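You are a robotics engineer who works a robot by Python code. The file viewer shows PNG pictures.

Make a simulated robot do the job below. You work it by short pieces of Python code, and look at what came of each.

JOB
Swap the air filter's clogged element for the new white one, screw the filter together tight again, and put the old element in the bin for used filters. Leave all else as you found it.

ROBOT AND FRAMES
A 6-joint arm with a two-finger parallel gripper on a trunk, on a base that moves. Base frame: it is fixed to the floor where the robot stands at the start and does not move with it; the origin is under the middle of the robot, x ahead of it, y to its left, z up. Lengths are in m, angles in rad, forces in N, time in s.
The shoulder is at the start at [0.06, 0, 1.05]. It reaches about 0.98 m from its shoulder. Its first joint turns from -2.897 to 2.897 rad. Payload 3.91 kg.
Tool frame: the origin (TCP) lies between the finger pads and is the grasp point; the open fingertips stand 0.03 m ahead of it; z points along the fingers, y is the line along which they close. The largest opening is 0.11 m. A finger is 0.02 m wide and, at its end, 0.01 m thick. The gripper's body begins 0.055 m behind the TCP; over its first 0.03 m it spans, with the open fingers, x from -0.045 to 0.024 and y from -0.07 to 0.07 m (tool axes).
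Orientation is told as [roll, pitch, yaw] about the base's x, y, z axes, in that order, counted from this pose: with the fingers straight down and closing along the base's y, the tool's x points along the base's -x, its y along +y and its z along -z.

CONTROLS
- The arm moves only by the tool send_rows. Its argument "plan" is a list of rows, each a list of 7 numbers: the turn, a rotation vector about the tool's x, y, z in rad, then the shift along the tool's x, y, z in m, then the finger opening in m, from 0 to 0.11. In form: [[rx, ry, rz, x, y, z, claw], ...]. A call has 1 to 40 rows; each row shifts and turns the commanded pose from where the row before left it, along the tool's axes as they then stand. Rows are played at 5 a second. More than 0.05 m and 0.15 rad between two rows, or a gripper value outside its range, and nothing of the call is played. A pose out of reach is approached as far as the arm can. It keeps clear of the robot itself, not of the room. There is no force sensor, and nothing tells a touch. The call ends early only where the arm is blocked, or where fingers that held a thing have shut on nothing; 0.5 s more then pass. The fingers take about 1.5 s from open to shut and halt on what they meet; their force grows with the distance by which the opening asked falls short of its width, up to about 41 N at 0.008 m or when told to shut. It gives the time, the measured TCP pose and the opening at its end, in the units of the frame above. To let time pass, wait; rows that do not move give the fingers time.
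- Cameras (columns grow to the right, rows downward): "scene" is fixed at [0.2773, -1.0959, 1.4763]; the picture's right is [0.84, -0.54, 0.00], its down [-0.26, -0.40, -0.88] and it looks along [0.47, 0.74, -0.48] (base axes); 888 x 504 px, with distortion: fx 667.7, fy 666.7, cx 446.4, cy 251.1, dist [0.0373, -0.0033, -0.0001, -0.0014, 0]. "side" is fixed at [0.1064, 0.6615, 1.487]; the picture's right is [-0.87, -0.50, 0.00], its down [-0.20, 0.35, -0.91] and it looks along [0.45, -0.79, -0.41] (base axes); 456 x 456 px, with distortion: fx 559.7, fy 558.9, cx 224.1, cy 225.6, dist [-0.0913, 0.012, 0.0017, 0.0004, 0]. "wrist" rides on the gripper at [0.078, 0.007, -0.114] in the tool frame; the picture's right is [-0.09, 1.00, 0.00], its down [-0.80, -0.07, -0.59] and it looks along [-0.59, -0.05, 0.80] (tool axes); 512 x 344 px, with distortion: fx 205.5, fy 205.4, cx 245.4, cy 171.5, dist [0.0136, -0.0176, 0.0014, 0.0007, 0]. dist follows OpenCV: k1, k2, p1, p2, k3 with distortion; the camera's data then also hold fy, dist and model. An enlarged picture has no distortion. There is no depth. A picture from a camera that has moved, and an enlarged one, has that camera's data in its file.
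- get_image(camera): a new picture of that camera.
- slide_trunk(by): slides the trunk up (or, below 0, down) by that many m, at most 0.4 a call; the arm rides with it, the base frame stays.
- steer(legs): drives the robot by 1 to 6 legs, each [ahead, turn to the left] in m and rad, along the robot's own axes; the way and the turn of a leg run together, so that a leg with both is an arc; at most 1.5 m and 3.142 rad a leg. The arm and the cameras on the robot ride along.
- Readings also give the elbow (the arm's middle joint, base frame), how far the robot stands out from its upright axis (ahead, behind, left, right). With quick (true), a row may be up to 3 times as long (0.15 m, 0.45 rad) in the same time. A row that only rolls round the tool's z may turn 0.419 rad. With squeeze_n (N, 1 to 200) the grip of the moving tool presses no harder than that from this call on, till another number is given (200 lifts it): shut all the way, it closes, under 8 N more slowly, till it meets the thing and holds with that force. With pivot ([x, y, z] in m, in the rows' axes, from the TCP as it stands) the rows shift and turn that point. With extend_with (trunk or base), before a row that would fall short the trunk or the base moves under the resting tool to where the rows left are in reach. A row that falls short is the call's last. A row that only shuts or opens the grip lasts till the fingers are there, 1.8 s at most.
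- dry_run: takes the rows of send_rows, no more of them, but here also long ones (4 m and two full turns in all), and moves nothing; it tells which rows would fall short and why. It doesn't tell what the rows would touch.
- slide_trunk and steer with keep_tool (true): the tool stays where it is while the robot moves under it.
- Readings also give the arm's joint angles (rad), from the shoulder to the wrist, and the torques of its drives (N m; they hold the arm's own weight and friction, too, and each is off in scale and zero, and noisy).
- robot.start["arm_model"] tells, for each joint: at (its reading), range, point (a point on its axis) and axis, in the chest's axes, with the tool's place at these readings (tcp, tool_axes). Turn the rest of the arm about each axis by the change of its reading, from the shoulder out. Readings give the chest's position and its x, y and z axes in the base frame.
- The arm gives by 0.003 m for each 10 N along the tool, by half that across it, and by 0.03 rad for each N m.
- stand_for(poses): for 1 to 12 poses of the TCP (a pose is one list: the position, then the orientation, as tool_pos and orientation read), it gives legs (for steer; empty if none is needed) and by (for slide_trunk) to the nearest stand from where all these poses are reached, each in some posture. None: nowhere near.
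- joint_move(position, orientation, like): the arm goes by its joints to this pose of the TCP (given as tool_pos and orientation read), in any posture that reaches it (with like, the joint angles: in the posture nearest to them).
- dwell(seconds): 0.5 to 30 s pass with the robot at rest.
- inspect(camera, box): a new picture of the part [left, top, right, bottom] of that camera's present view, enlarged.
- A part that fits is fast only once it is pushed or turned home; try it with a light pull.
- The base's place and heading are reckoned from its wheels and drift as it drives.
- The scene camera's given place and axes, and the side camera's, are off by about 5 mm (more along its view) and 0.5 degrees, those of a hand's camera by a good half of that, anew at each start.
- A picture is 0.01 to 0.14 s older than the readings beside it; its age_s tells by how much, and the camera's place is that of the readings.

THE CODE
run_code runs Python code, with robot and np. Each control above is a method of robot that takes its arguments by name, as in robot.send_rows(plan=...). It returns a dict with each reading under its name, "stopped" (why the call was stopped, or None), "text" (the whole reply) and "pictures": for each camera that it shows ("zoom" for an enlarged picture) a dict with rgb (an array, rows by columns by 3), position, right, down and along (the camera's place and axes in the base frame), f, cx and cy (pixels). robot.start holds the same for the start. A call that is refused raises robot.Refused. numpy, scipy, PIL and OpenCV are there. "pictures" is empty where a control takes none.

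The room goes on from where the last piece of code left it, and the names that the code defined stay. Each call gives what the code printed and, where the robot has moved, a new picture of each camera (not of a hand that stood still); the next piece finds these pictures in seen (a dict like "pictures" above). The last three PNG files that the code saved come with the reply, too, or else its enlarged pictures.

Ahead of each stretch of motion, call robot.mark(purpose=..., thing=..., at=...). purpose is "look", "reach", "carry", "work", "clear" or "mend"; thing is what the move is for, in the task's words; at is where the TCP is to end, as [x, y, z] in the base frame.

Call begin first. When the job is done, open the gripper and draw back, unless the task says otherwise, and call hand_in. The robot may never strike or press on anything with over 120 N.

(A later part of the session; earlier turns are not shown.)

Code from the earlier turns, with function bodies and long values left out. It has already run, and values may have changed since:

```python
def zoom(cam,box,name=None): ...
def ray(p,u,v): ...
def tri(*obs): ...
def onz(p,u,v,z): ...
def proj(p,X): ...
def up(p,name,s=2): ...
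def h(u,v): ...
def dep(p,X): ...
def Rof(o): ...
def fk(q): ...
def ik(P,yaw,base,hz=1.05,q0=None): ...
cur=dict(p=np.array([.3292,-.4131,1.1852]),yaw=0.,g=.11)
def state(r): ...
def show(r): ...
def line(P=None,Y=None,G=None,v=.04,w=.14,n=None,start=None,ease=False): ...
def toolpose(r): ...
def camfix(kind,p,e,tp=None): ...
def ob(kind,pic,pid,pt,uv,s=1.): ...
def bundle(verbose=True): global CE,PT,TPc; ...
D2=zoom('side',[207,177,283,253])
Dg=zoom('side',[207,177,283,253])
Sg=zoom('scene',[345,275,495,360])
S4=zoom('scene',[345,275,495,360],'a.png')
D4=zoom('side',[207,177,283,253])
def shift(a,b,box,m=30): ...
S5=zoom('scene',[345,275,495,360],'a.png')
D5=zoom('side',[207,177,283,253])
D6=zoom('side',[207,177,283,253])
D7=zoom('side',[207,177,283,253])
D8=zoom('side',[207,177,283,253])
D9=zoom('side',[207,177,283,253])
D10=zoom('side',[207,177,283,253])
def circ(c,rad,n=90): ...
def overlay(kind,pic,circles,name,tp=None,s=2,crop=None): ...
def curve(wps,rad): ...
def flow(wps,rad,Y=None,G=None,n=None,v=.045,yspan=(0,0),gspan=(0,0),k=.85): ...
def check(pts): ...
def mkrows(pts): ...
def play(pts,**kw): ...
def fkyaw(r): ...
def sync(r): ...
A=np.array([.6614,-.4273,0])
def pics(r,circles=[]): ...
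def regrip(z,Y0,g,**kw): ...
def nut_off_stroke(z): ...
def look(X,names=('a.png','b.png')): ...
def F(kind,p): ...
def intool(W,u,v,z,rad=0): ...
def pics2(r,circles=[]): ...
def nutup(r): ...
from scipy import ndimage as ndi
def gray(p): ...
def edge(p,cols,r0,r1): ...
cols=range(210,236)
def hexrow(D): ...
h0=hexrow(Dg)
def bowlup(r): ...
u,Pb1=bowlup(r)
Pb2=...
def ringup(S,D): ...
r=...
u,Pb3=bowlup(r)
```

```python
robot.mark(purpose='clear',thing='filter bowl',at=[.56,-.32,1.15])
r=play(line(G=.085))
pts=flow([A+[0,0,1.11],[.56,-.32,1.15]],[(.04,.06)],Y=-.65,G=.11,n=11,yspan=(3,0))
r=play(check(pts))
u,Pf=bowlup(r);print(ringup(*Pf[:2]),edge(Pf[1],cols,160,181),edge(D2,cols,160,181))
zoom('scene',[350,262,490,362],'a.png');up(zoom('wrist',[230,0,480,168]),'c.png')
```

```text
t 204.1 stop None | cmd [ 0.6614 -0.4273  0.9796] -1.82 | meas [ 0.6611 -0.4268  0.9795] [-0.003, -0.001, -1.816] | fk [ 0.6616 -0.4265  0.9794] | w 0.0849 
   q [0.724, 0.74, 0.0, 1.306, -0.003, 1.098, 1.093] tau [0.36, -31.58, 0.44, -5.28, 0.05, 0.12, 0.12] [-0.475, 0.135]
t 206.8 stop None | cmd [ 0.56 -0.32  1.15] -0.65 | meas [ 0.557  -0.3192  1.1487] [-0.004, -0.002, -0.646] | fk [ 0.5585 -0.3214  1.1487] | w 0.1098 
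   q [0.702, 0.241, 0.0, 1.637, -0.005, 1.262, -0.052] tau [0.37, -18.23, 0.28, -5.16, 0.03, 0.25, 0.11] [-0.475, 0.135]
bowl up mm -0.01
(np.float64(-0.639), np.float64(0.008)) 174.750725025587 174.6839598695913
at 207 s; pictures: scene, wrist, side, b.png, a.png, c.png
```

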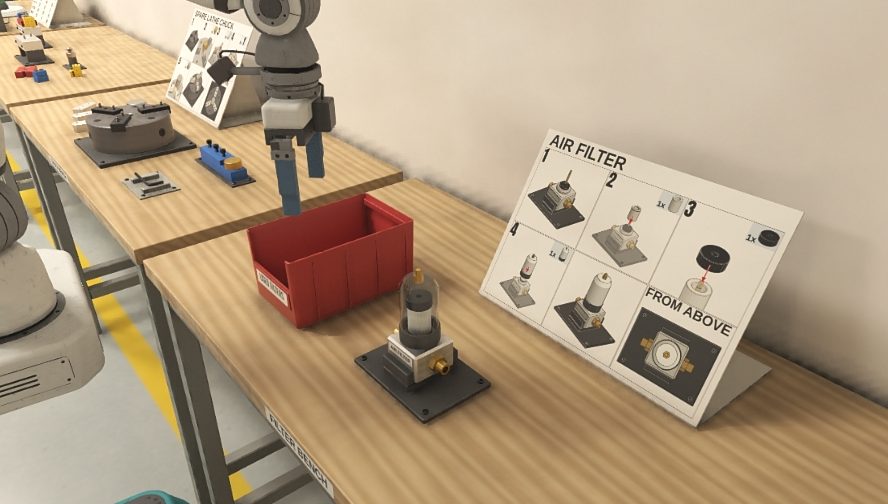

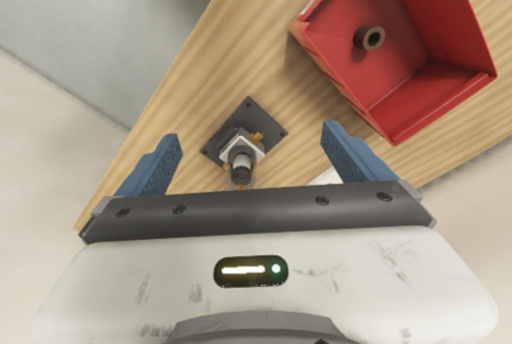

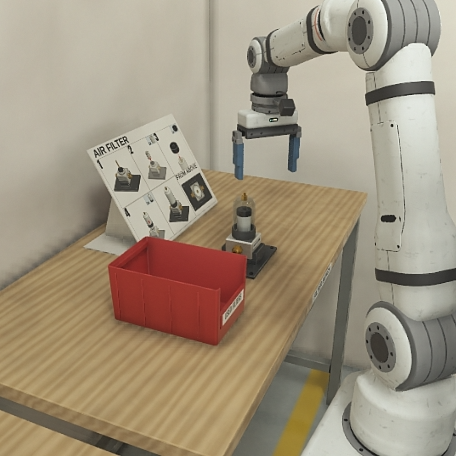

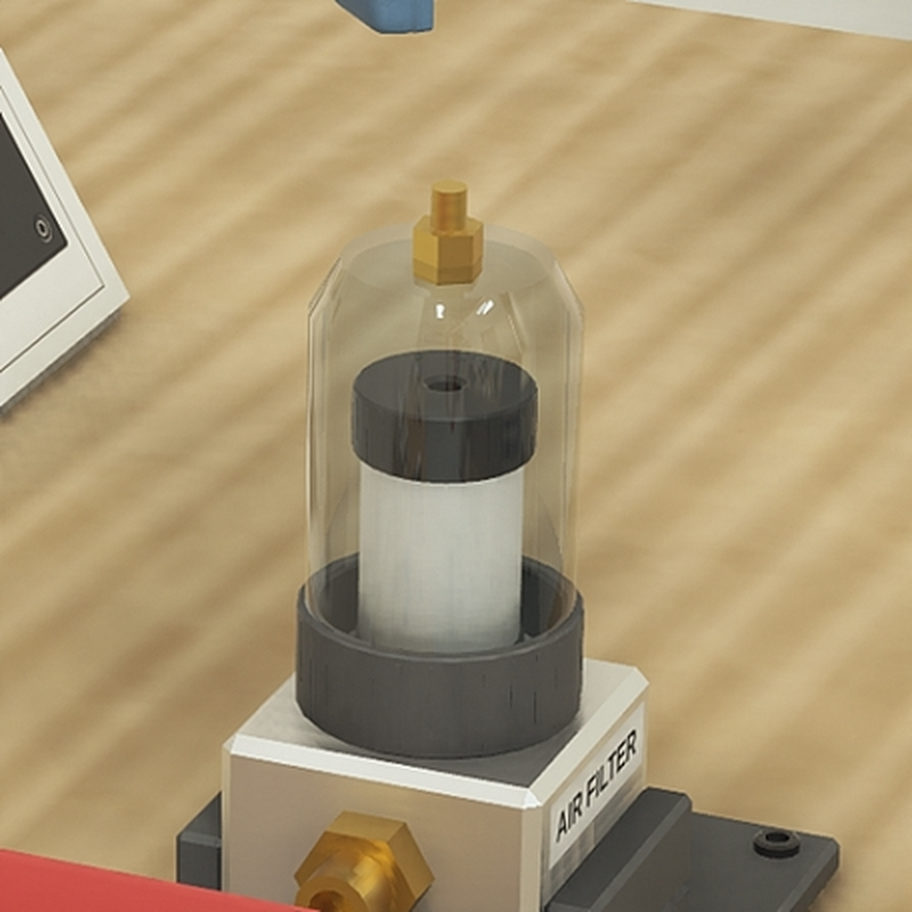

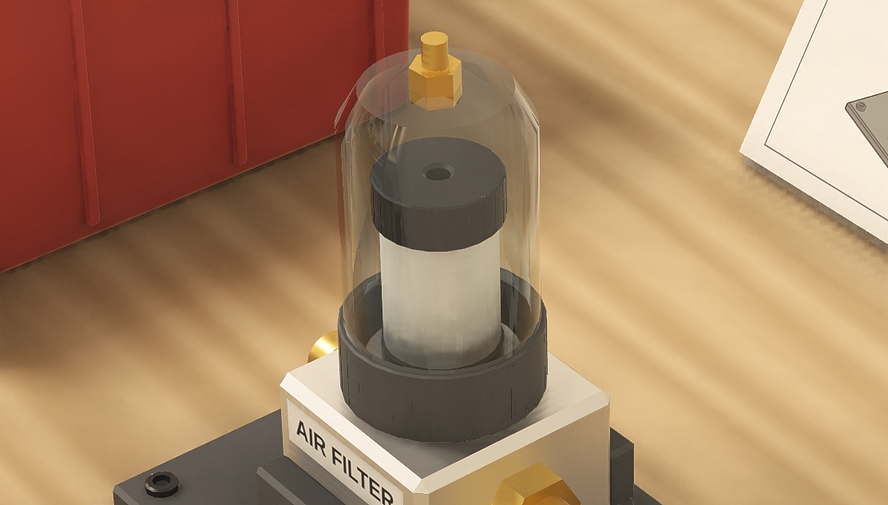

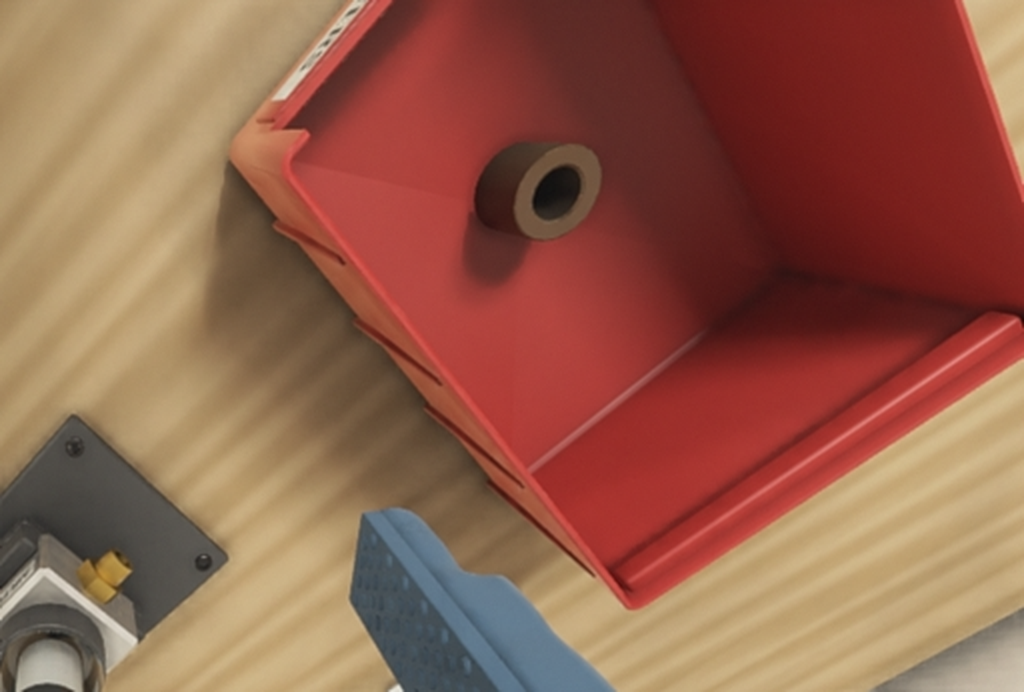

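Request:
hand_in()

```text
Handed in.
```

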